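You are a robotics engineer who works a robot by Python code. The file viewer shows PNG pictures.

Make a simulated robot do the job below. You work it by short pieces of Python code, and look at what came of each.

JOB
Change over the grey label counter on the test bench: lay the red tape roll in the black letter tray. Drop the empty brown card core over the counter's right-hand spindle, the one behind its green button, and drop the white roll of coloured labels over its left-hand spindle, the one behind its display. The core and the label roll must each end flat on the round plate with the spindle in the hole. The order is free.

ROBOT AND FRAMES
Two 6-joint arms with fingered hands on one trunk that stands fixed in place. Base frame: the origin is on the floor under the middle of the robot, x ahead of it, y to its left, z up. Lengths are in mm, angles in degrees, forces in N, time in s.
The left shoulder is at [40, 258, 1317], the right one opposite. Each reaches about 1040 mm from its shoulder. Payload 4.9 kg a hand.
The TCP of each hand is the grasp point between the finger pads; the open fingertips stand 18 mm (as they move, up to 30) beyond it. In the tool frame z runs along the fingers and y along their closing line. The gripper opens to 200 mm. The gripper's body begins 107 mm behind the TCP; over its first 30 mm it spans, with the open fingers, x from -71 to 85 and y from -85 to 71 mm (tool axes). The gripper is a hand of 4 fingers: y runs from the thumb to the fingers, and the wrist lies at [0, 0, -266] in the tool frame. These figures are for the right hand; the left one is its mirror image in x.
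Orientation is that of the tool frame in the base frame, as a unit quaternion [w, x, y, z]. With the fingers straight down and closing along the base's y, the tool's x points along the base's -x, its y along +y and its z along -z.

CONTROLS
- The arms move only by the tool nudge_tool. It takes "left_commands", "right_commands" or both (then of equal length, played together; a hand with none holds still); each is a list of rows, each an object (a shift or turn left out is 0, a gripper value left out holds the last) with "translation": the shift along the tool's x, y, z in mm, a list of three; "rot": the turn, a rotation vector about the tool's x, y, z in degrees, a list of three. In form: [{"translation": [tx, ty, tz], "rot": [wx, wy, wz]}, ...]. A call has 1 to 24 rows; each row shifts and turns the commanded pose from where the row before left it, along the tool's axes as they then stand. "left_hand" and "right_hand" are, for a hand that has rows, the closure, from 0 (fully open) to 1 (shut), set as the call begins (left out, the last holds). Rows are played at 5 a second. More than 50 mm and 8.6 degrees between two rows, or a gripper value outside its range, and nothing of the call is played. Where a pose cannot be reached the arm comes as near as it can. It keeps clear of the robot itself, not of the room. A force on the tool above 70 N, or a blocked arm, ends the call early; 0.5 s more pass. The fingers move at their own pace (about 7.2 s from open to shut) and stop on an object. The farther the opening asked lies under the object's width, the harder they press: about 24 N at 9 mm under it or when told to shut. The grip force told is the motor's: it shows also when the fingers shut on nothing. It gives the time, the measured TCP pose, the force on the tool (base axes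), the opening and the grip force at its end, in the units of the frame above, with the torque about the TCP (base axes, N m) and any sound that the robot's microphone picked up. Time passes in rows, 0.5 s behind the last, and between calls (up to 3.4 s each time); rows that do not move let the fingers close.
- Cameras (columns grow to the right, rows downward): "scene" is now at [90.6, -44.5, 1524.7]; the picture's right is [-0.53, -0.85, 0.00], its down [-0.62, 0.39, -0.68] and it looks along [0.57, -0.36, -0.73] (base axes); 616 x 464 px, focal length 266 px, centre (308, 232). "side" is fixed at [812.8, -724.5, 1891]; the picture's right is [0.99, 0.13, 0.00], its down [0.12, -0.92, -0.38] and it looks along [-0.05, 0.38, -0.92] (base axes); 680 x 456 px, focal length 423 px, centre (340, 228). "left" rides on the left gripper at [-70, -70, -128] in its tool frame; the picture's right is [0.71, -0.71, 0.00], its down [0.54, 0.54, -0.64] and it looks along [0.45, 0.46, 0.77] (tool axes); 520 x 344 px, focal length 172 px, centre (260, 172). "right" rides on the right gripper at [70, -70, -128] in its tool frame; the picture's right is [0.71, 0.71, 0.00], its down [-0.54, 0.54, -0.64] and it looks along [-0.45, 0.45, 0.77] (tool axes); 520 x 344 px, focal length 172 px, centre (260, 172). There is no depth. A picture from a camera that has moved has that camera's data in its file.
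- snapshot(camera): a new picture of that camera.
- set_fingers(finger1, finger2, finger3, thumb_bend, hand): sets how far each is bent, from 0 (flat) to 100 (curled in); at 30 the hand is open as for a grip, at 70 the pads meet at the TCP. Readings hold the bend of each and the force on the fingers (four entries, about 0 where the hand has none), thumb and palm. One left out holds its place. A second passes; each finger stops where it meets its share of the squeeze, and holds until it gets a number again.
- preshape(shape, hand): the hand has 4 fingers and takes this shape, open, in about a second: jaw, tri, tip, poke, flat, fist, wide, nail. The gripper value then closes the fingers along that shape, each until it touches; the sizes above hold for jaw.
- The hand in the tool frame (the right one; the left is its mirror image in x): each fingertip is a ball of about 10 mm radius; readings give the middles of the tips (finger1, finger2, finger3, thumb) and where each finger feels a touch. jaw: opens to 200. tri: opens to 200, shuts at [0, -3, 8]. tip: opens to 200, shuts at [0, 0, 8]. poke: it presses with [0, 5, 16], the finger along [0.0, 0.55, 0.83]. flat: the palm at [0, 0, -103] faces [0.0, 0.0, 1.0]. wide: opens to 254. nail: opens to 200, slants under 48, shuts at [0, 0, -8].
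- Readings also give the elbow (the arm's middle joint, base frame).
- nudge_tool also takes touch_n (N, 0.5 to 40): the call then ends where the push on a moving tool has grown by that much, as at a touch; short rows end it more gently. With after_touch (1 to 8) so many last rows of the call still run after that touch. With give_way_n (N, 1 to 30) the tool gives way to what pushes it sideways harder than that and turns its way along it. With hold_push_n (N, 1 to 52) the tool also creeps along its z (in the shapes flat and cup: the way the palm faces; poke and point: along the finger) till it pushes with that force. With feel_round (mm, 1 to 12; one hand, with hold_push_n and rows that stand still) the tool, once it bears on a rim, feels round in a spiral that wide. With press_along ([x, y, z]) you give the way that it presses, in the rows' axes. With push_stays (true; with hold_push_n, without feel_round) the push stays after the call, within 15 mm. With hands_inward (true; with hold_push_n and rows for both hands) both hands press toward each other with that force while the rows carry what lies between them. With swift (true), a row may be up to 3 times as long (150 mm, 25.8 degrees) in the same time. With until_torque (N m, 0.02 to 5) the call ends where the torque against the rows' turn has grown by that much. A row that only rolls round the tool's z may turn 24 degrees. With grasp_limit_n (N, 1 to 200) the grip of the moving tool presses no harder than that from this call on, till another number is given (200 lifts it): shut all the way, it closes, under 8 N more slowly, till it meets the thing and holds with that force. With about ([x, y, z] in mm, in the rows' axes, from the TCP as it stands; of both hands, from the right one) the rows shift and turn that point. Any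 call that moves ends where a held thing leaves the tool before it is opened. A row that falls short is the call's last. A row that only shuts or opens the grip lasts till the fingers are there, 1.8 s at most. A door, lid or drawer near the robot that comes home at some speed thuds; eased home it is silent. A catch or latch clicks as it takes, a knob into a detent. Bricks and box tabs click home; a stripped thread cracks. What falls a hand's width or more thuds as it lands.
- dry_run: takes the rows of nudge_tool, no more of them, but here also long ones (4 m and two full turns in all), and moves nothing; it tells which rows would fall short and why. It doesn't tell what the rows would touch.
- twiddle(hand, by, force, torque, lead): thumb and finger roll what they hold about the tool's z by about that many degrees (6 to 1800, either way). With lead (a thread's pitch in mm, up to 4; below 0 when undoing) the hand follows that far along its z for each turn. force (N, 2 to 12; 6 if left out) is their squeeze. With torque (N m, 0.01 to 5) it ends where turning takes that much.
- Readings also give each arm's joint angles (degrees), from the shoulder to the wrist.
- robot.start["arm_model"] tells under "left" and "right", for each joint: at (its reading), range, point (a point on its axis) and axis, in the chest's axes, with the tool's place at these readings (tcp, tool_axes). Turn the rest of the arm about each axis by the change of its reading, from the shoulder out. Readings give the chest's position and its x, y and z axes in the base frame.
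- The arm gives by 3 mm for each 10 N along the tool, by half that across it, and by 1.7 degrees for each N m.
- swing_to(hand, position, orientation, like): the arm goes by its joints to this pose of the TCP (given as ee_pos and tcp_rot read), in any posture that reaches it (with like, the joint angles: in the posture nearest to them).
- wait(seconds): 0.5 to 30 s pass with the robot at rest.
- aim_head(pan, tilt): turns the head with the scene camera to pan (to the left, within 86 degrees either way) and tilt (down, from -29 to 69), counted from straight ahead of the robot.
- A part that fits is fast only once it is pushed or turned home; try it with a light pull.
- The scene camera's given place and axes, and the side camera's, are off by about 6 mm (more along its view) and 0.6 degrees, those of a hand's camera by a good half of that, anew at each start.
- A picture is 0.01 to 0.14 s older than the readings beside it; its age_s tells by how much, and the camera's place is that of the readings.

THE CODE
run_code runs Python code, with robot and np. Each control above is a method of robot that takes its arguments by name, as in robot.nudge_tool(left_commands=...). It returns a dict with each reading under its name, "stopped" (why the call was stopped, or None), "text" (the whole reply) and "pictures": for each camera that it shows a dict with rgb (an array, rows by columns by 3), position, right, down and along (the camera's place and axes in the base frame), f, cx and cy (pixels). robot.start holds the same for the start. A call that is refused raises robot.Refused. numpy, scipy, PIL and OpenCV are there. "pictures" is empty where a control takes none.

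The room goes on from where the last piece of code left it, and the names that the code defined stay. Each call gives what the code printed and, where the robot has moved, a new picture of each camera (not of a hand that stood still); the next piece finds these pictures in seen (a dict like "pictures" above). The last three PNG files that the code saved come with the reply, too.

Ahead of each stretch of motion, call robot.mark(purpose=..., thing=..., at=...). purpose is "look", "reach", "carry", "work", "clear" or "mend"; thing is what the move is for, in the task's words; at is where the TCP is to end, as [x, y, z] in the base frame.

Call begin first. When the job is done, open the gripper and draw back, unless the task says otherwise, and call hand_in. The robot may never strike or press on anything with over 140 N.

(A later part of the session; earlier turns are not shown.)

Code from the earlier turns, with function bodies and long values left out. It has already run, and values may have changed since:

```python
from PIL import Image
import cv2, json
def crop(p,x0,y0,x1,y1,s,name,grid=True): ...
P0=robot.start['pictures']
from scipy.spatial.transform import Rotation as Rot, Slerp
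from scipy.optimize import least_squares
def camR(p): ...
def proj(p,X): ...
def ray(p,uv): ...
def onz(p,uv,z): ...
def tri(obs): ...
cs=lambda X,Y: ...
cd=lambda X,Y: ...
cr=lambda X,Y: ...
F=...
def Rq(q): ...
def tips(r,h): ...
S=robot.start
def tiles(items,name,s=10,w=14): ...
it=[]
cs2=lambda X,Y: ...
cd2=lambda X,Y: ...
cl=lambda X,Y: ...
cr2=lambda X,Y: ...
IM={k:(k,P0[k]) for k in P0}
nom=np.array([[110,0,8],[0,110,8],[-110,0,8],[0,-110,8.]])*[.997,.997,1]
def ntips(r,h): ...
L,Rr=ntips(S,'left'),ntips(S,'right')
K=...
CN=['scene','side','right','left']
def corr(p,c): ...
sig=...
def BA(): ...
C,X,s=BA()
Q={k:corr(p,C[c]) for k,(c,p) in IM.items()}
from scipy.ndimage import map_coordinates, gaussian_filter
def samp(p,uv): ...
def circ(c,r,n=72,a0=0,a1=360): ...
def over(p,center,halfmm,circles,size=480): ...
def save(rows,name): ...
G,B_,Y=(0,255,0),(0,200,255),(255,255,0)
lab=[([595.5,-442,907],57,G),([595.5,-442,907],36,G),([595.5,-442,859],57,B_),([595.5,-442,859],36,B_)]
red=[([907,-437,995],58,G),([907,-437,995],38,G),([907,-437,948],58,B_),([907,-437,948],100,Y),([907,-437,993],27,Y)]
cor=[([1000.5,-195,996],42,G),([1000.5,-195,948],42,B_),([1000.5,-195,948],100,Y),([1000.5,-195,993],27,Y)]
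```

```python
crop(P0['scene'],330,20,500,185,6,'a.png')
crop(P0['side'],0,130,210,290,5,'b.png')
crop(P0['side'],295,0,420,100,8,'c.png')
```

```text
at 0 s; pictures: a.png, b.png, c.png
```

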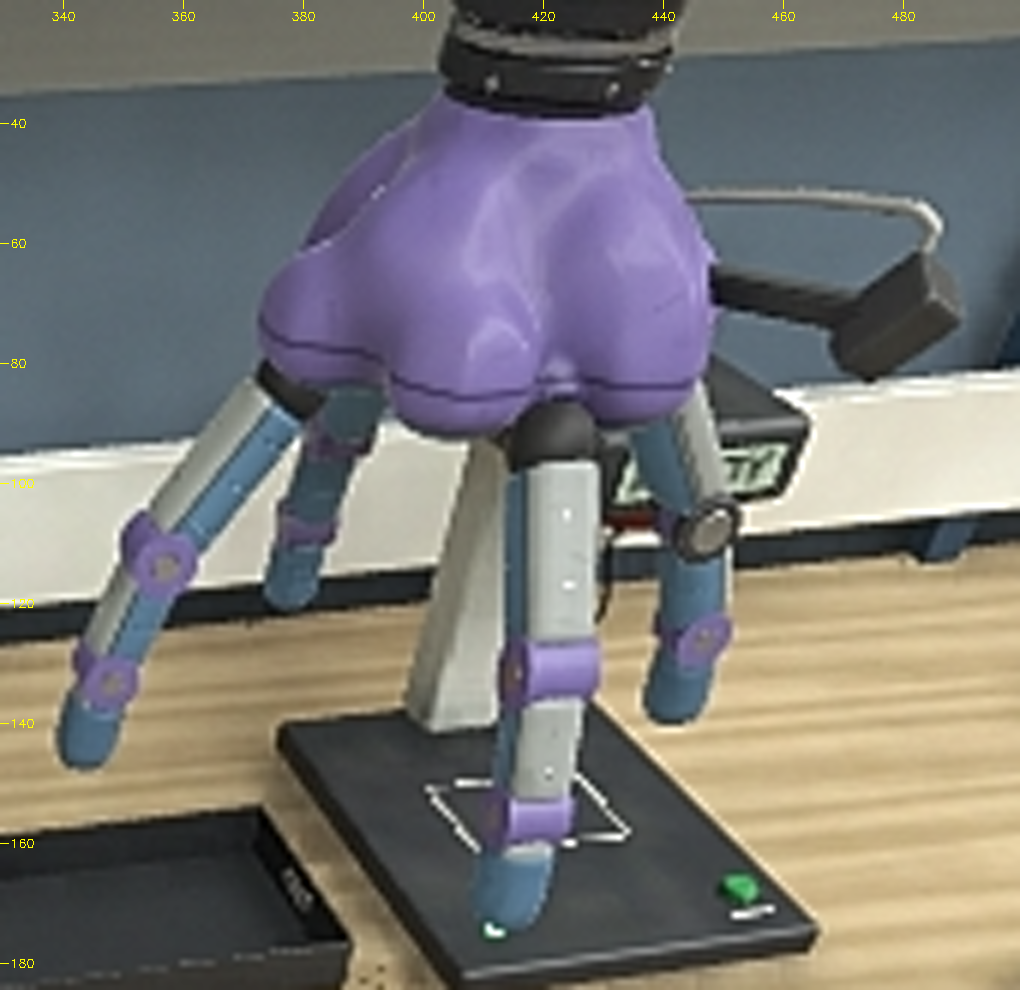

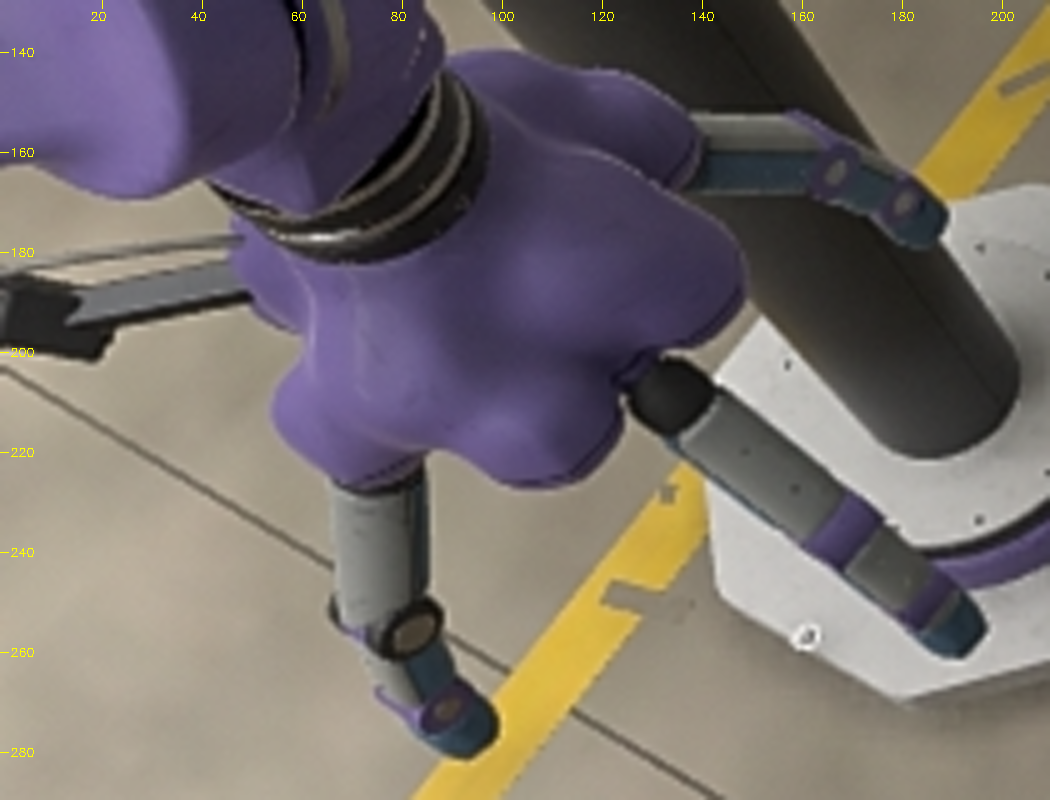

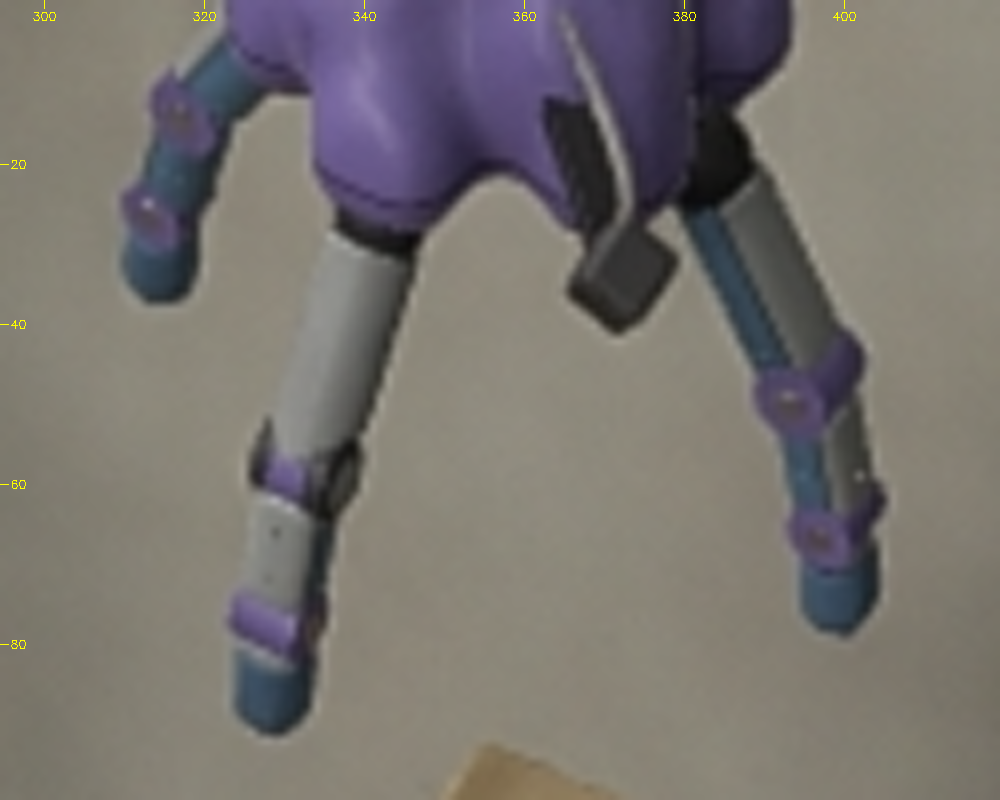

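```python
def totool(r,Xw,h='right'): return Rq(r[h+'_tcp_rot']).inv().apply(Xw-np.array(r[h+'_ee_pos']))
def onplane_tool(p,uv,r,ax,val):
    o=totool(r,p['position']); d=Rq(r['right_tcp_rot']).inv().apply(ray(p,uv)); return o+d*(val-o[ax])/d[ax]
c3=lambda X,Y:np.array([330+X/6,20+Y/6])
for n,uv,v in (('f2 pip',c3(165,568),12),('f2 dip',c3(111,684),11),('f2 tip',c3(85,743),0),('f2 base',c3(292,388),0),('th pip',c3(708,533),13),('th dip',c3(705,640),11),('th tip',c3(671,698),0)):
    print(n,onplane_tool(Q['scene'],uv,S,0,v).round(1))
for n,uv,v in (('th pip',cr2(495,452),13),('th dip',cr2(553,282),11)):
    print(n,onplane_tool(Q['right'],uv,S,0,v).round(1))
print(totool(S,tri([(Q['scene'],c3(708,533)),(Q['right'],cr2(495,452))])[0]),totool(S,tri([(Q['scene'],c3(705,640)),(Q['right'],cr2(553,282))])[0]))
print('f1 base',onplane_tool(Q['scene'],c3(555,445),S,0,55), 'f3 base',onplane_tool(Q['side'],np.array([670/5,130+397/5]),S,0,-55))
AM=S['arm_model']['right']; CH=np.array(S['chest position'])
def fk(q,full=False):
    T=np.eye(4); pts=[]
    for i in range(7):
        a=np.array(AM['axis'][i]); p=np.array(AM['point'][i])
        pts.append(T[:3,:3]@p+T[:3,3]+CH)
        if np.linalg.norm(a)<.5: continue
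        R=Rot.from_rotvec(a/np.linalg.norm(a)*np.radians(q[i]-AM['at'][i])).as_matrix()
        M=np.eye(4);M[:3,:3]=R;M[:3,3]=p-R@p;T=T@M
    pos=T[:3,:3]@np.array(AM['tcp'])+T[:3,3]+CH
    R=Rot.from_matrix(T[:3,:3]@np.array(AM['tool_axes']).T)
    return (pos,R,np.array(pts)) if full else (pos,R)
idx=[0,1,3,4,5,6]; lo=np.array(AM['range'])[idx,0]; hi=np.array(AM['range'])[idx,1]
def ik(pos,R,q0):
    def f(x):
        q=np.zeros(7);q[idx]=x;p,Rr_=fk(q); return np.r_[p-pos,np.degrees((Rr_*R.inv()).as_rotvec())*5]
    s=least_squares(f,np.clip(np.array(q0)[idx],lo+.01,hi-.01),bounds=(lo,hi)); q=np.zeros(7);q[idx]=s.x
    return q,np.linalg.norm(s.fun)
SH=CH+[40,-258.1,0]
for e in (2,5,10,15,20,30):
    q=np.array(AM['at']);q[3]=e;print(e,np.linalg.norm(fk(q,True)[2][5]-SH))
```

```text
f2 pip [ 12.   94.1 -59. ]
f2 dip [ 11.  107.2 -19.8]
f2 tip [  0.  111.    8.1]
f2 base [   0.    57.8 -106.7]
th pip [ 13.  -89.8 -59.4]
th dip [  11.  -105.7  -20.5]
th tip [   0.  -109.5    7.4]
th pip [ 13.  -89.9 -58.6]
th dip [  11.  -103.9  -19.5]
[ 13.799 -89.434 -59.714] [  12.732 -103.673  -21.765]
f1 base [  55.      -2.299 -107.608] f3 base [ -55.       0.636 -107.046]
2 772.0976577512546
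5 773.1977626529546
10 773.8546793336396
15 773.0400130458833
20 770.755319285695
30 761.7960979490614
at 0 s; pictures: none, as the robot has not moved
```

```python
def Rh(head,dep,roll=0):
    h,d=np.radians([head,dep]); z=np.array([np.cos(h)*np.cos(d),np.sin(h)*np.cos(d),-np.sin(d)])
    y=np.array([np.sin(h),-np.cos(h),0]); x=np.cross(y,z)
    return Rot.from_matrix(np.c_[x,y,z])*Rot.from_rotvec([0,0,np.radians(roll)])
def pose(g,head,dep,off=17):
    R=Rh(head,dep); return np.array(g,float)-R.apply([0,0,off]),R
def quat(R): x=R.as_quat(); return [float(x[3]),float(x[0]),float(x[1]),float(x[2])]
keys=[('pre red',[880,-430,1090],-15,56),('red',[907,-437,980],-15,56),('red up',[907,-437,1060],-15,56),('tray',[751,-687,895],-21,56),('tray up',[751,-687,1000],-21,56),
('core up',[1000,-195,1060],-5,40),('core',[1000,-195,983],-5,40),('core R',[907,-437,983],-12,40),('label',[595,-442,894],-10,40),('label up',[595,-442,1060],-10,40)]
for seed in ([60,10,0,60,-90,90,-90],[60,10,0,60,90,-90,0],[60,10,0,60,-90,90,160]):
    q=seed;print()
    for n,g,h,d in keys:
        q,e=ik(*pose(g,h,d),q); pts=fk(q,True)[2]; print(n,q.round(0),round(e,1),'elbow',pts[3].round(0),'wrist',pts[5].round(0))
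print('wall',onz(Q['side'],(200,65),0),onz(Q['side'],(330,121),0),onz(Q['scene'],(118,463),0),onz(Q['scene'],(155,290),0))
print('counter top',tri([(Q['scene'],cs(696,91)),(Q['side'],cd(750,906))]),tri([(Q['scene'],cs(756,260)),(Q['side'],cd(360,686)),(Q['right'],cr(280,437))]))
print('block',tri([(Q['scene'],cs(398,200)),(Q['side'],cd(598,308)),(Q['right'],cr(580,722))]))
```

```text
pre red [  46.   28.    0.   69. -164.   85. -116.] 127.4 elbow [ 298. -432. 1109.] wrist [ 659. -512. 1260.]
red [  54.   21.    0.   42. -164.   68. -120.] 108.1 elbow [ 341. -391. 1138.] wrist [ 723. -504. 1160.]
red up [  52.   24.    0.   55. -164.   78. -119.] 123.1 elbow [ 327. -410. 1132.] wrist [ 700. -515. 1229.]
tray [  32.   41.    0.   61. -164.   74. -110.] 20.3 elbow [ 216. -501. 1093.] wrist [ 586. -647. 1123.]
tray up [  34.   46.    0.   70. -164.   85. -110.] 29.2 elbow [ 209. -528. 1120.] wrist [ 575. -651. 1223.]
core up [  80.    0.    0.    2. -164.   34. -117.] 89.8 elbow [ 413. -261. 1287.] wrist [ 803. -264. 1202.]
core [  75.   -0.    0.    2. -164.   27. -114.] 75.6 elbow [ 408. -255. 1252.] wrist [ 788. -253. 1130.]
core R [  76.   15.    0.    2. -164.   39. -122.] 90.5 elbow [ 396. -358. 1261.] wrist [ 764. -464. 1149.]
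label [  61.   33.    0.    2. -140.   77. -171.] 288.9 elbow [ 329. -461. 1194.] wrist [ 613. -678. 1016.]
label up [  81.   36.    0.    2. -164.   99. -166.] 318.6 elbow [ 344. -475. 1302.] wrist [ 662. -707. 1232.]

pre red [  59.   13.    0.   60.   35. -104.  129.] 0.0 elbow [ 368. -340. 1157.] wrist [ 727. -389. 1324.]
red [ 58.  12.   0.  46.  27. -83. 121.] 0.0 elbow [ 365. -335. 1149.] wrist [ 754. -396. 1214.]
red up [ 62.  12.   0.  49.  30. -93. 124.] 0.0 elbow [ 378. -336. 1176.] wrist [ 754. -396. 1294.]
tray [ 34.  38.   0.  60.  51. -77. 115.] 0.0 elbow [ 232. -489. 1093.] wrist [ 603. -630. 1129.]
tray up [ 39.  42.   0.  66.  58. -91. 122.] 0.0 elbow [ 242. -505. 1121.] wrist [ 603. -630. 1234.]
core up [ 65.  -7.   0.  36.   4. -62. 119.] 0.0 elbow [ 390. -215. 1192.] wrist [ 784. -176. 1242.]
core [ 64.  -6.   0.  27.  -2. -50. 119.] 0.0 elbow [ 388. -217. 1185.] wrist [ 784. -176. 1165.]
core R [ 43.  14.   0.  65.  24. -68. 115.] 0.0 elbow [ 310. -345. 1072.] wrist [ 695. -392. 1165.]
label [-15.  46.   0. 120.  32. -63. 147.] 0.0 elbow [   2. -527. 1058.] wrist [ 382. -404. 1076.]
label up [ -9.  82.   0. 130.  55. -71. 172.] 8.3 elbow [  64. -627. 1259.] wrist [ 390. -398. 1242.]

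pre red [  74.   25.    0.    2. -118.   53.  172.] 269.7 elbow [ 373. -417. 1254.] wrist [ 714. -587. 1136.]
red [ 82.  11.   0.   2.  15. -63. 112.] 29.9 elbow [ 407. -328. 1296.] wrist [ 792. -403. 1220.]
red up [ 88.  11.   0.   2.  17. -71. 115.] 34.4 elbow [ 407. -329. 1337.] wrist [ 797. -404. 1304.]
tray [ 72.  33.   0.   2.  36. -60.  88.] 58.9 elbow [ 349. -459. 1253.] wrist [ 663. -675. 1133.]
tray up [ 83.  34.   0.   2.  33. -73.  94.] 72.5 elbow [ 352. -465. 1310.] wrist [ 679. -685. 1249.]
core up [ 84.  -6.   0.   2.  -3. -45. 121.] 16.5 elbow [ 412. -217. 1308.] wrist [ 803. -172. 1246.]
core [ 78.  -6.   0.   2.  -9. -37. 121.] 6.7 elbow [ 409. -218. 1269.] wrist [ 792. -175. 1165.]
core R [ 78.  11.   0.   2.  13. -44. 103.] 76.9 elbow [ 404. -331. 1275.] wrist [ 784. -410. 1178.]
label [ 61.  33.   0.   2.  84. -77.  53.] 288.9 elbow [ 329. -461. 1194.] wrist [ 613. -678. 1016.]
label up [  89.   27.    0.    2.   53. -105.   98.] 311.1 elbow [ 371. -430. 1345.] wrist [ 725. -613. 1322.]
wall [-241.909  945.637    0.   ] [555.773 658.451   0.   ] [545.214 644.248   0.   ] [1346.3    328.482    0.   ]
counter top (array([ 965.947, -588.353,  937.324]), [array([0.1, 0. ]), array([ 0.1, -0.1])]) (array([ 737.826, -497.268,  941.387]), [array([-0.1, -0.2]), array([ 0.1, -0. ]), array([ 0. , -0.3])])
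block (array([ 845.376, -275.714, 1009.946]), [array([-0.2,  0.4]), array([-0.4,  0.1]), array([-0.3,  0.4])])
at 0 s; pictures: none, as the robot has not moved
```

```python
q0=np.array(S['right_joint angles'])
for g,h,d in (([880,-430,1090],-15,56),([860,-425,1100],-15,56)):
    p1,R1=pose(g,h,d); q1,e=ik(p1,R1,[59,13,0,60,35,-104,129]); p0=fk(q0)[0]
    u=(p1-p0)/np.linalg.norm(p1-p0)
    for t in np.linspace(0,1,9):
        p,R,pts=fk(q0+(q1-q0)*t,True); v=p-p0
        print(round(t,2),p.round(0),round(np.linalg.norm(v-u*(v@u))),'elbow',pts[3].round(0),'wrist',pts[5].round(0))
def rows_from(p0,R0,poses):
    rows=[]
    for p,R in poses:
        rows.append({'translation':R0.inv().apply(p-p0).tolist(),'rot':np.degrees((R0.inv()*R).as_rotvec()).tolist()}); p0,R0=p,R
    return rows
pl,Rl=np.array(S['left_ee_pos']),Rq(S['left_tcp_rot'])
rl=rows_from(pl,Rl,[(pl+np.array([-40,170,0])*t,Rl) for t in (.15,.38,.62,.85,1)])
print(robot.dry_run(left_commands=rl)['text'])
```

```text
0.0 [ 432. -492. 1238.] 0 elbow [  44. -588. 1494.] wrist [ 432. -492. 1504.]
0.12 [ 549. -454. 1289.] 86 elbow [  46. -619. 1417.] wrist [ 430. -555. 1504.]
0.25 [ 641. -459. 1403.] 219 elbow [  66. -631. 1338.] wrist [ 437. -609. 1484.]
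0.38 [ 692. -539. 1514.] 347 elbow [ 103. -624. 1266.] wrist [ 458. -645. 1447.]
0.5 [ 721. -667. 1543.] 425 elbow [ 154. -597. 1205.] wrist [ 496. -656. 1403.]
0.62 [ 759. -764. 1463.] 434 elbow [ 212. -552. 1163.] wrist [ 549. -638. 1360.]
0.75 [ 816. -757. 1315.] 361 elbow [ 272. -493. 1140.] wrist [ 612. -587. 1329.]
0.88 [ 865. -628. 1178.] 206 elbow [ 327. -420. 1139.] wrist [ 675. -503. 1315.]
1.0 [ 871. -428. 1104.] 0 elbow [ 368. -340. 1157.] wrist [ 727. -389. 1324.]
0.0 [ 432. -492. 1238.] 0 elbow [  44. -588. 1494.] wrist [ 432. -492. 1504.]
0.12 [ 548. -447. 1285.] 83 elbow [  46. -619. 1417.] wrist [ 431. -550. 1501.]
0.25 [ 640. -444. 1399.] 214 elbow [  66. -631. 1338.] wrist [ 438. -597. 1479.]
0.38 [ 691. -518. 1512.] 340 elbow [ 102. -624. 1265.] wrist [ 459. -628. 1444.]
0.5 [ 719. -643. 1544.] 416 elbow [ 150. -597. 1204.] wrist [ 494. -636. 1403.]
0.62 [ 755. -741. 1466.] 421 elbow [ 207. -553. 1159.] wrist [ 543. -617. 1364.]
0.75 [ 807. -735. 1321.] 347 elbow [ 265. -494. 1133.] wrist [ 601. -568. 1336.]
0.88 [ 849. -612. 1186.] 196 elbow [ 318. -422. 1128.] wrist [ 659. -489. 1325.]
1.0 [ 851. -423. 1114.] 0 elbow [ 360. -342. 1142.] wrist [ 707. -384. 1334.]
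left hand would fall short: row 2, 3, 4, 5 (row 2: joint 5 at its end (1 is at the shoulder); short by 41.0 mm and 0.0 degrees; no clear posture reaches the last pose from here; it does with the tool turned by [-13.0, -27.0, 0.0] degrees about the base axes)
left fingertips at the last pose, as now bent (base frame): [[804.0, 116.0, 1163.0], [750.0, 262.0, 1163.0], [604.0, 209.0, 1163.0], [658.0, 63.0, 1163.0]]
at 0 s; pictures: scene, side
```

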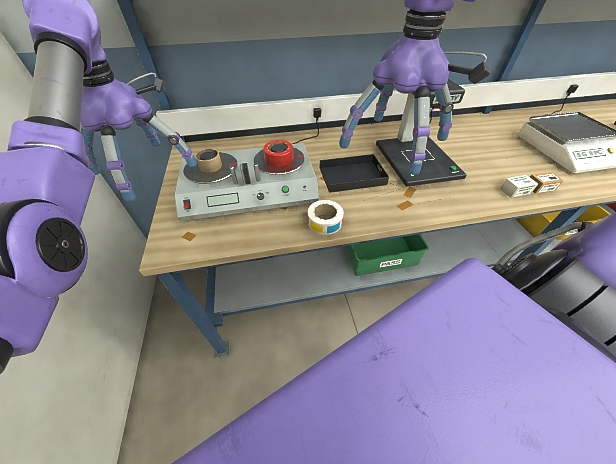

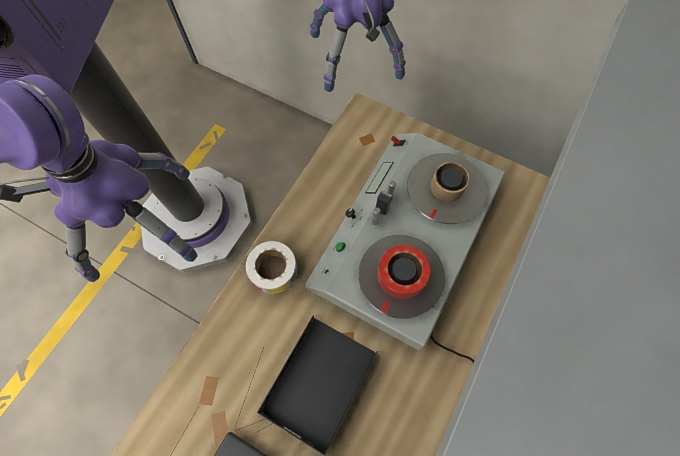

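```python
def show(r,h='right'):
    global last; last=r
    print('t',r['t'],'stopped',r['stopped'])
    for k in r:
        if k.startswith(h+'_') or k not in S: print(' ',k,r[k])
pPre,RPre=pose([820,-415,1150],-15,54)
robot.mark(purpose='reach',thing='red tape roll',at=pose([907,-437,981],-15,56)[0].tolist())
r=robot.set_fingers(finger3=100,hand='right'); show(r)
```

```text
t 1.3 stopped None
  left_mean force [0.08, 0.03, 0.23]
  right_ee_pos [432.5, -491.2, 1239.2]
  right_tcp_rot [0.0, 0.215, 0.977, 0.0]
  right_ft_force [0.6, 0.3, 0.3]
  right_mean force [-0.11, -0.04, 0.08]
  right_wrist_torque [-0.03, 0.01, -0.01]
  right_finger_gap 139.8
  right_finger_force 0.1
  right_shape fingers
  right_bend [30.0, 30.0, 48.0, 31.0]
  right_finger forces [0.1, 0.1, 0.1, 0.0, 0.0, 0.0]
  right_fingertips [[108.7, -0.4, 7.1], [-0.3, 108.5, 8.0], [-62.6, 0.1, 14.0], [-0.4, -110.2, 7.9]]
  right_joint angles [9.0, 117.9, 0.0, 110.5, -95.5, 108.3, 98.3]
  right_elbow [45.6, -587.0, 1495.5]
at 1 s; pictures: scene, right, side
```

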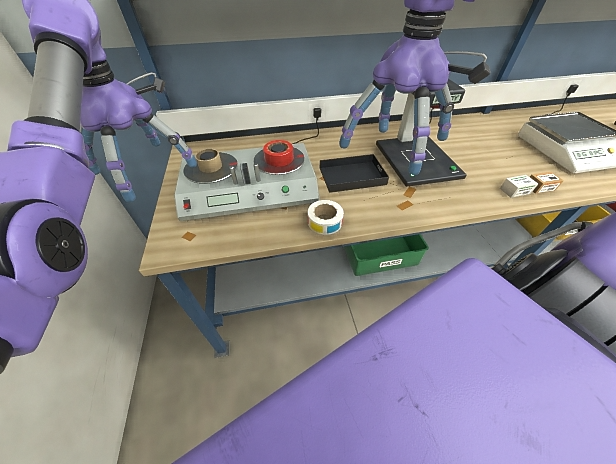

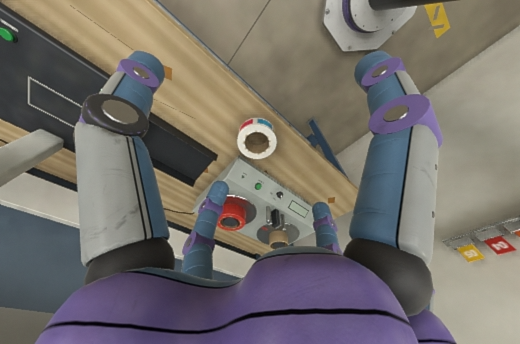

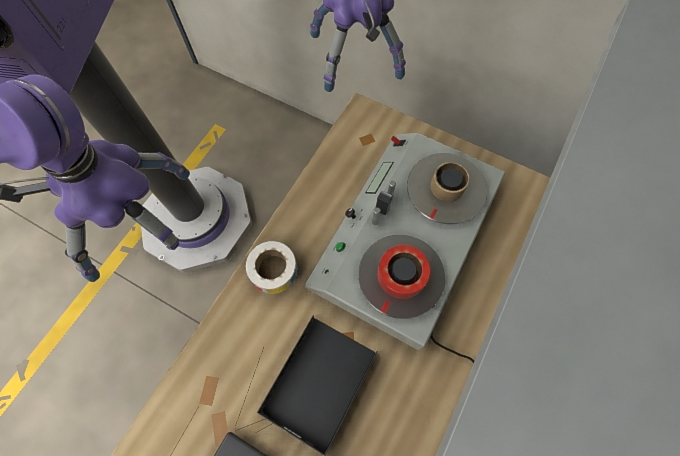

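```python
q1,e=ik(pPre,RPre,[59,13,0,60,35,-104,129]); print(q1,e,pPre)
try:
    r=robot.swing_to(hand='right',position=pPre.tolist(),orientation=quat(RPre),like=q1.tolist()); show(r); print(r['text'][:300])
except robot.Refused as ex: print('refused',ex)
```

```text
[  53.526   13.867    0.      79.834   46.193 -121.436  140.226] 2.817269090925994e-12 [ 810.348 -412.414 1163.753]
refused it found no way there; nothing moved
at 1 s; pictures: scene, side
```

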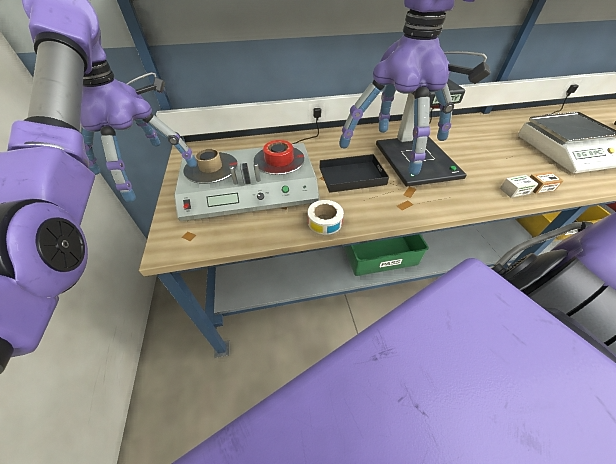

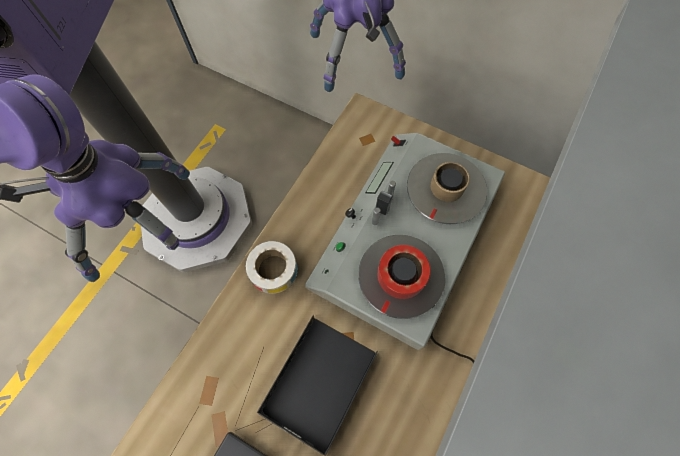

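```python
from scipy.optimize import minimize
pT,RT=pose([880,-430,1080],-15,56); qT,_=ik(pT,RT,q1)
def path(qa,qb,n=13): return [fk(qa+(qb-qa)*t,True) for t in np.linspace(0,1,n)]
def dev(Ps):
    u=Ps[-1]-Ps[0];l=np.linalg.norm(u);u/=l; v=Ps-Ps[0]; return np.linalg.norm(v-np.outer(np.clip(v@u,0,l),u),axis=1).max()
def cost(x):
    q=np.zeros(7);q[idx]=x
    A=np.array([a[0] for a in path(q0,q,9)]);Bp=np.array([a[0] for a in path(q,qT,5)])
    ln=lambda P:np.linalg.norm(np.diff(P,axis=0),axis=1).sum()
    return ln(A)+ln(Bp)+1.5*(np.linalg.norm(q-q0)+np.linalg.norm(q-qT))+10*max(0,dev(A)-150)+10*max(0,1180-A[:,2].min())
s=minimize(cost,[20,50,95,10,-30,110],method='L-BFGS-B',bounds=[(-40,100),(0,65),(20,130),(-100,100),(-100,-30),(0,160)],options=dict(maxiter=40,eps=.05))
qm=np.zeros(7);qm[idx]=s.x;print(qm,s.fun)
pp=path(q0,qm,9);print(dev(np.array([a[0] for a in pp])))
for p,R,pts in pp+path(qm,qT,5): print(p.round(0),R.apply([0,0,1]).round(2),R.apply([1,0,0]).round(2),pts[3].round(0),pts[5].round(0))
```

```text
[ 11.303  13.661   0.    110.271  -4.947 -30.    110.901] 1227.9779114496287
149.50405893446006
[ 432. -492. 1238.] [-0. -0. -1.] [-0.91  0.42  0.  ] [  44. -588. 1494.] [ 432. -492. 1504.]
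[ 490. -422. 1207.] [ 0.19  0.35 -0.92] [-0.94  0.33 -0.07] [  56. -619. 1416.] [ 440. -514. 1451.]
[ 544. -351. 1215.] [ 0.36  0.65 -0.67] [-0.92  0.35 -0.15] [  70. -631. 1334.] [ 449. -523. 1394.]
[ 593. -304. 1255.] [ 0.5   0.81 -0.31] [-0.86  0.48 -0.16] [  84. -624. 1251.] [ 459. -518. 1337.]
[ 636. -294. 1301.] [0.63 0.77 0.07] [-0.77  0.63 -0.04] [  98. -598. 1172.] [ 469. -500. 1283.]
[ 676. -317. 1327.] [0.74 0.57 0.35] [-0.66  0.72  0.21] [ 112. -555. 1100.] [ 479. -469. 1234.]
[ 711. -353. 1315.] [0.84 0.28 0.46] [-0.51  0.68  0.53] [ 125. -496. 1041.] [ 487. -428. 1193.]
[ 741. -372. 1261.] [0.93 0.02 0.37] [-0.33  0.49  0.81] [ 135. -426.  996.] [ 494. -377. 1163.]
[ 761. -351. 1180.] [ 0.98 -0.11  0.13] [-0.11  0.2   0.97] [ 142. -346.  967.] [ 499. -321. 1145.]
[ 761. -351. 1180.] [ 0.98 -0.11  0.13] [-0.11  0.2   0.97] [ 142. -346.  967.] [ 499. -321. 1145.]
[ 827. -396. 1131.] [ 0.97 -0.21 -0.15] [0.17 0.07 0.98] [ 211. -344.  995.] [ 570. -340. 1170.]
[ 866. -422. 1097.] [ 0.88 -0.24 -0.42] [ 0.42 -0.06  0.91] [ 273. -343. 1037.] [ 633. -358. 1208.]
[ 879. -431. 1083.] [ 0.73 -0.21 -0.65] [ 0.63 -0.17  0.76] [ 325. -341. 1090.] [ 686. -375. 1257.]
[ 871. -428. 1094.] [ 0.54 -0.14 -0.83] [ 0.8  -0.21  0.56] [ 366. -340. 1152.] [ 727. -389. 1314.]
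at 1 s; pictures: none, as the robot has not moved
```

```python
qm=np.array([15,18,0,106,0,-34,112.])
pp=path(q0,qm,13);Ps=np.array([a[0] for a in pp]);print(dev(Ps),Ps[:,2].min(),Ps[:,1].max())
pm,Rm=fk(qm);print(pm)
try:
    r=robot.swing_to(hand='right',position=pm.tolist(),orientation=quat(Rm),like=qm.tolist()); show(r)
except robot.Refused as ex: print('refused',ex)
```

```text
169.8674294091212 1173.1070764414562 -317.2111289523453
[ 784.198 -386.355 1173.107]
refused it found no way there; nothing moved
at 1 s; pictures: scene, side
```

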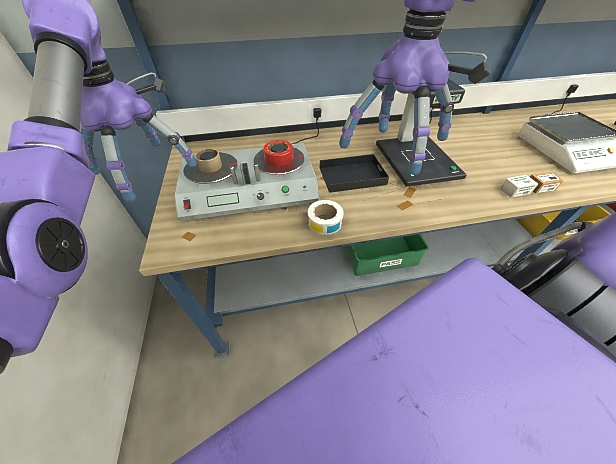

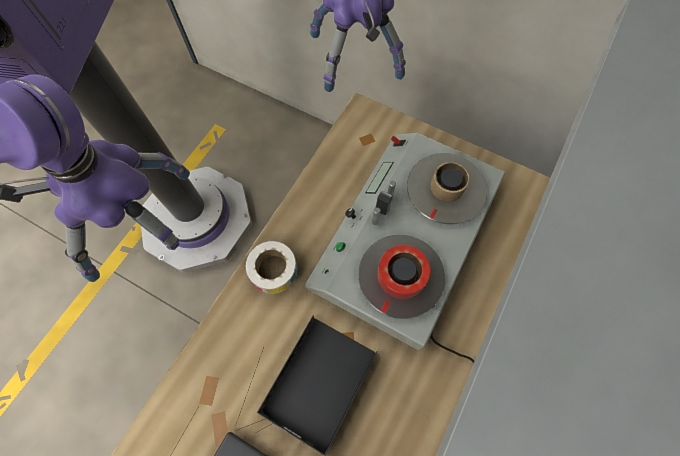

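```python
pc,Rc=np.array(last['right_ee_pos']),Rq(last['right_tcp_rot'])
print(robot.dry_run(right_commands=rows_from(pc,Rc,[(pm,Rm)]))['text'])
print(robot.dry_run(right_commands=rows_from(pc,Rc,[(pT,RT)]))['text'])
ps=[(a[0],a[1]) for a in path(q0,qm,20)[1:]]+[(pT,RT),pose([1000,-230,983],-5,40)]
print(robot.dry_run(right_commands=rows_from(pc,Rc,ps))['text'])
print(np.linalg.norm(Ps-np.linspace(Ps[0],Ps[-1],13),axis=1))
```

```text
right hand would fall short: row 1 (row 1: the arm can't take that pose from this posture; short by 280.0 mm and 121.0 degrees; another posture of the arm reaches the last pose)
right fingertips at the last pose, as now bent (base frame): [[788.0, -366.0, 1280.0], [775.0, -494.0, 1195.0], [801.0, -402.0, 1113.0], [809.0, -282.0, 1152.0]]
right hand would fall short: row 1 (row 1: joint 6 at its end (1 is at the shoulder); short by 239.0 mm and 88.0 degrees; another posture of the arm reaches the last pose)
right fingertips at the last pose, as now bent (base frame): [[962.0, -454.0, 1148.0], [847.0, -535.0, 1087.0], [829.0, -418.0, 1047.0], [904.0, -324.0, 1087.0]]
every row is in reach
right fingertips at the last pose, as now bent (base frame): [[1063.0, -237.0, 1072.0], [984.0, -339.0, 988.0], [959.0, -228.0, 936.0], [1003.0, -121.0, 988.0]]
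[  0.     39.88   77.364 110.914 138.967 159.943 172.275 174.478 165.238 143.527 108.725  60.722   0.   ]
at 1 s; pictures: scene, side
```

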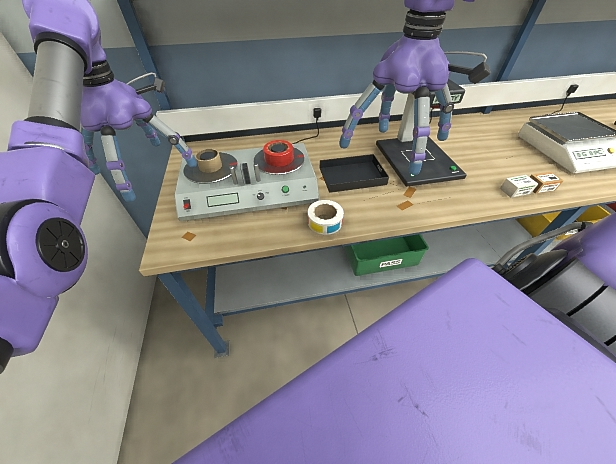

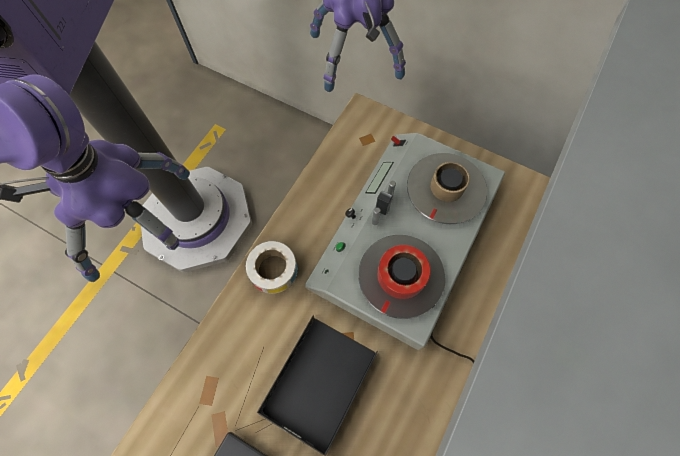

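```python
def fkL(q):
    global AM
    a=AM; AM=S['arm_model']['left']
    try: return fk(q)
    finally: AM=a
def resample(dense,ms=45,mr=8.3,n=None):
    c=[0]
    for (p,R),(p2,R2) in zip(dense,dense[1:]): c.append(c[-1]+max(np.linalg.norm(p2-p)/ms,np.degrees((R.inv()*R2).magnitude())/mr,1e-9))
    c=np.array(c); n=n or int(np.ceil(c[-1])); tt=np.linspace(0,c[-1],n+1)[1:]
    Pd=np.array([d[0] for d in dense]); sl=Slerp(c,Rot.concatenate([d[1] for d in dense]))
    return [(np.array([np.interp(t,c,Pd[:,k]) for k in range(3)]),sl(min(t,c[-1]))) for t in tt]
ps=resample([(a[0],a[1]) for a in path(q0,qm,120)]);print(len(ps))
ql=np.array(S['left_joint angles'])
ss=lambda t:t*t*(3-2*t)
n=min(len(ps),24)
pls=[fkL(ql+np.array([0,16,0,0,0,0,0])*ss(min(1,(i+1)/12))) for i in range(n)]
rr=rows_from(pc,Rc,ps[:n]); rl=rows_from(pl,Rl,pls)
print(pls[-1][0],max(np.linalg.norm(x['rot']) for x in rr),ps[n-1][0])
print(robot.dry_run(right_commands=rr,left_commands=rl)['text'])
```

```text
24
[ 788.565  200.548 1166.373] 8.140340033083472 [ 784.198 -386.355 1173.107]
every row is in reach
left fingertips at the last pose, as now bent (base frame): [[897.0, 183.0, 1158.0], [805.0, 309.0, 1162.0], [680.0, 218.0, 1160.0], [771.0, 92.0, 1155.0]]
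right fingertips at the last pose, as now bent (base frame): [[788.0, -366.0, 1280.0], [775.0, -494.0, 1195.0], [801.0, -402.0, 1113.0], [809.0, -282.0, 1152.0]]
at 1 s; pictures: scene, side
```

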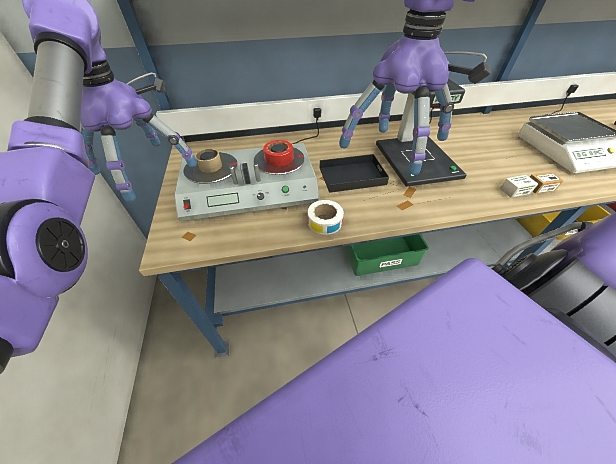

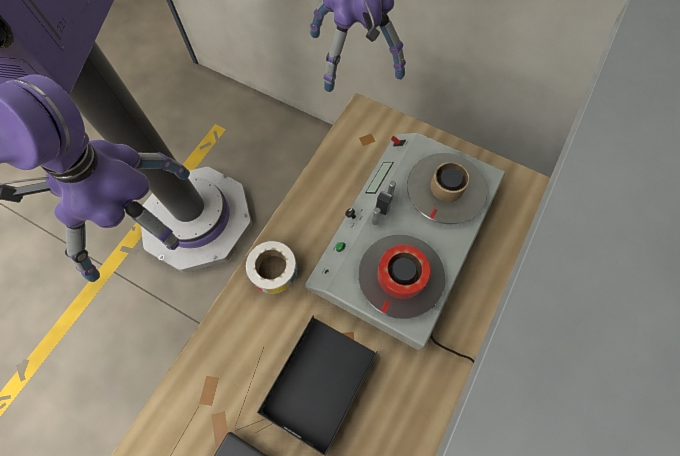

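```python
r=robot.nudge_tool(right_commands=rr,left_commands=rl); show(r); print(r['left_ee_pos'],r['left_joint angles'])
```

```text
t 7.0 stopped None
  right_ee_pos [783.1, -386.1, 1172.1]
  right_tcp_rot [0.125, 0.681, 0.019, 0.721]
  right_ft_force [0.2, 0.7, -0.4]
  right_wrist_torque [0.0, 0.01, 0.0]
  right_finger_gap 140.1
  right_finger_force 0.0
  right_shape fingers
  right_bend [30.0, 30.0, 100.0, 32.0]
  right_finger forces [0.0, 0.0, 0.0, 0.0, 0.0, 0.0]
  right_fingertips [[108.7, -0.4, 7.1], [-0.3, 108.5, 8.0], [26.1, 0.3, -57.0], [-0.4, -110.2, 7.9]]
  right_joint angles [14.8, 17.9, 0.0, 105.9, -1.0, -33.5, 112.5]
  right_elbow [163.6, -372.4, 982.1]
  left joints allow a turn about the tool's z of [320.0, -20.0]
  right joints allow a turn about the tool's z of [60.0, -280.0]
[788.9, 200.7, 1166.7] [82.5, -5.3, 0.0, 31.5, 60.0, -151.3, 148.2]
at 7 s; pictures: scene, right, left, side
```

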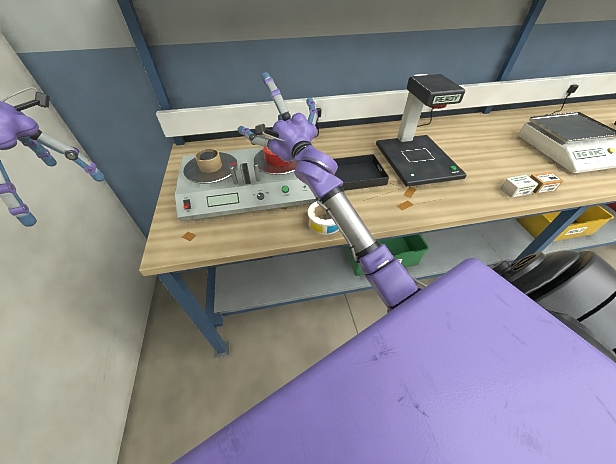

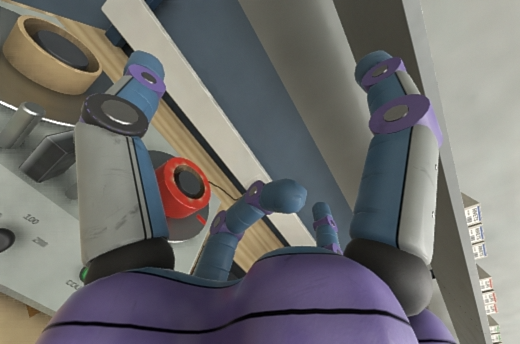

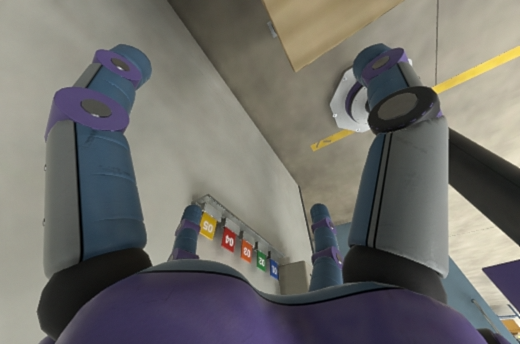

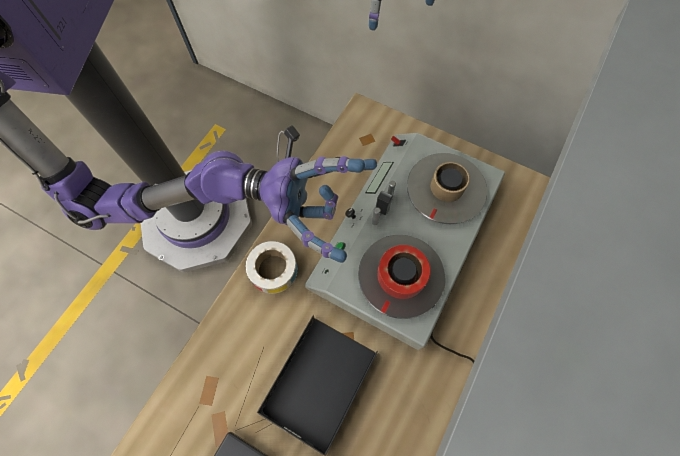

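```python
P1=dict(seen); r1=last
def cc(P): return {k:corr(p,C[k]) for k,p in P.items()}
Q1=cc(P1)
crop(P1['side'],260,140,390,275,8,'a.png')
crop(P1['right'],140,145,330,290,6,'b.png')
red=[([907,-437,996],57,G),([907,-437,996],38,G),([907,-437,948],57,B_),([907,-437,948],100,Y),([907,-437,993],28,Y)]
save([[over(Q1['right'],[907,-437,970],115,red,600),over(Q1['right'],[1000,-195,970],115,cor,600)]],'c.png')
print(proj(Q1['side'],tips(r1,'right')),proj(Q1['right'],tips(r1,'right')))
```

```text
[[357.961 167.417]
 [340.86  255.88 ]
 [323.427 191.49 ]
 [371.717 165.629]] [[374.341  69.088]
 [321.755 211.029]
 [290.565 201.692]
 [143.175  69.377]]
at 7 s; pictures: a.png, b.png, c.png
```

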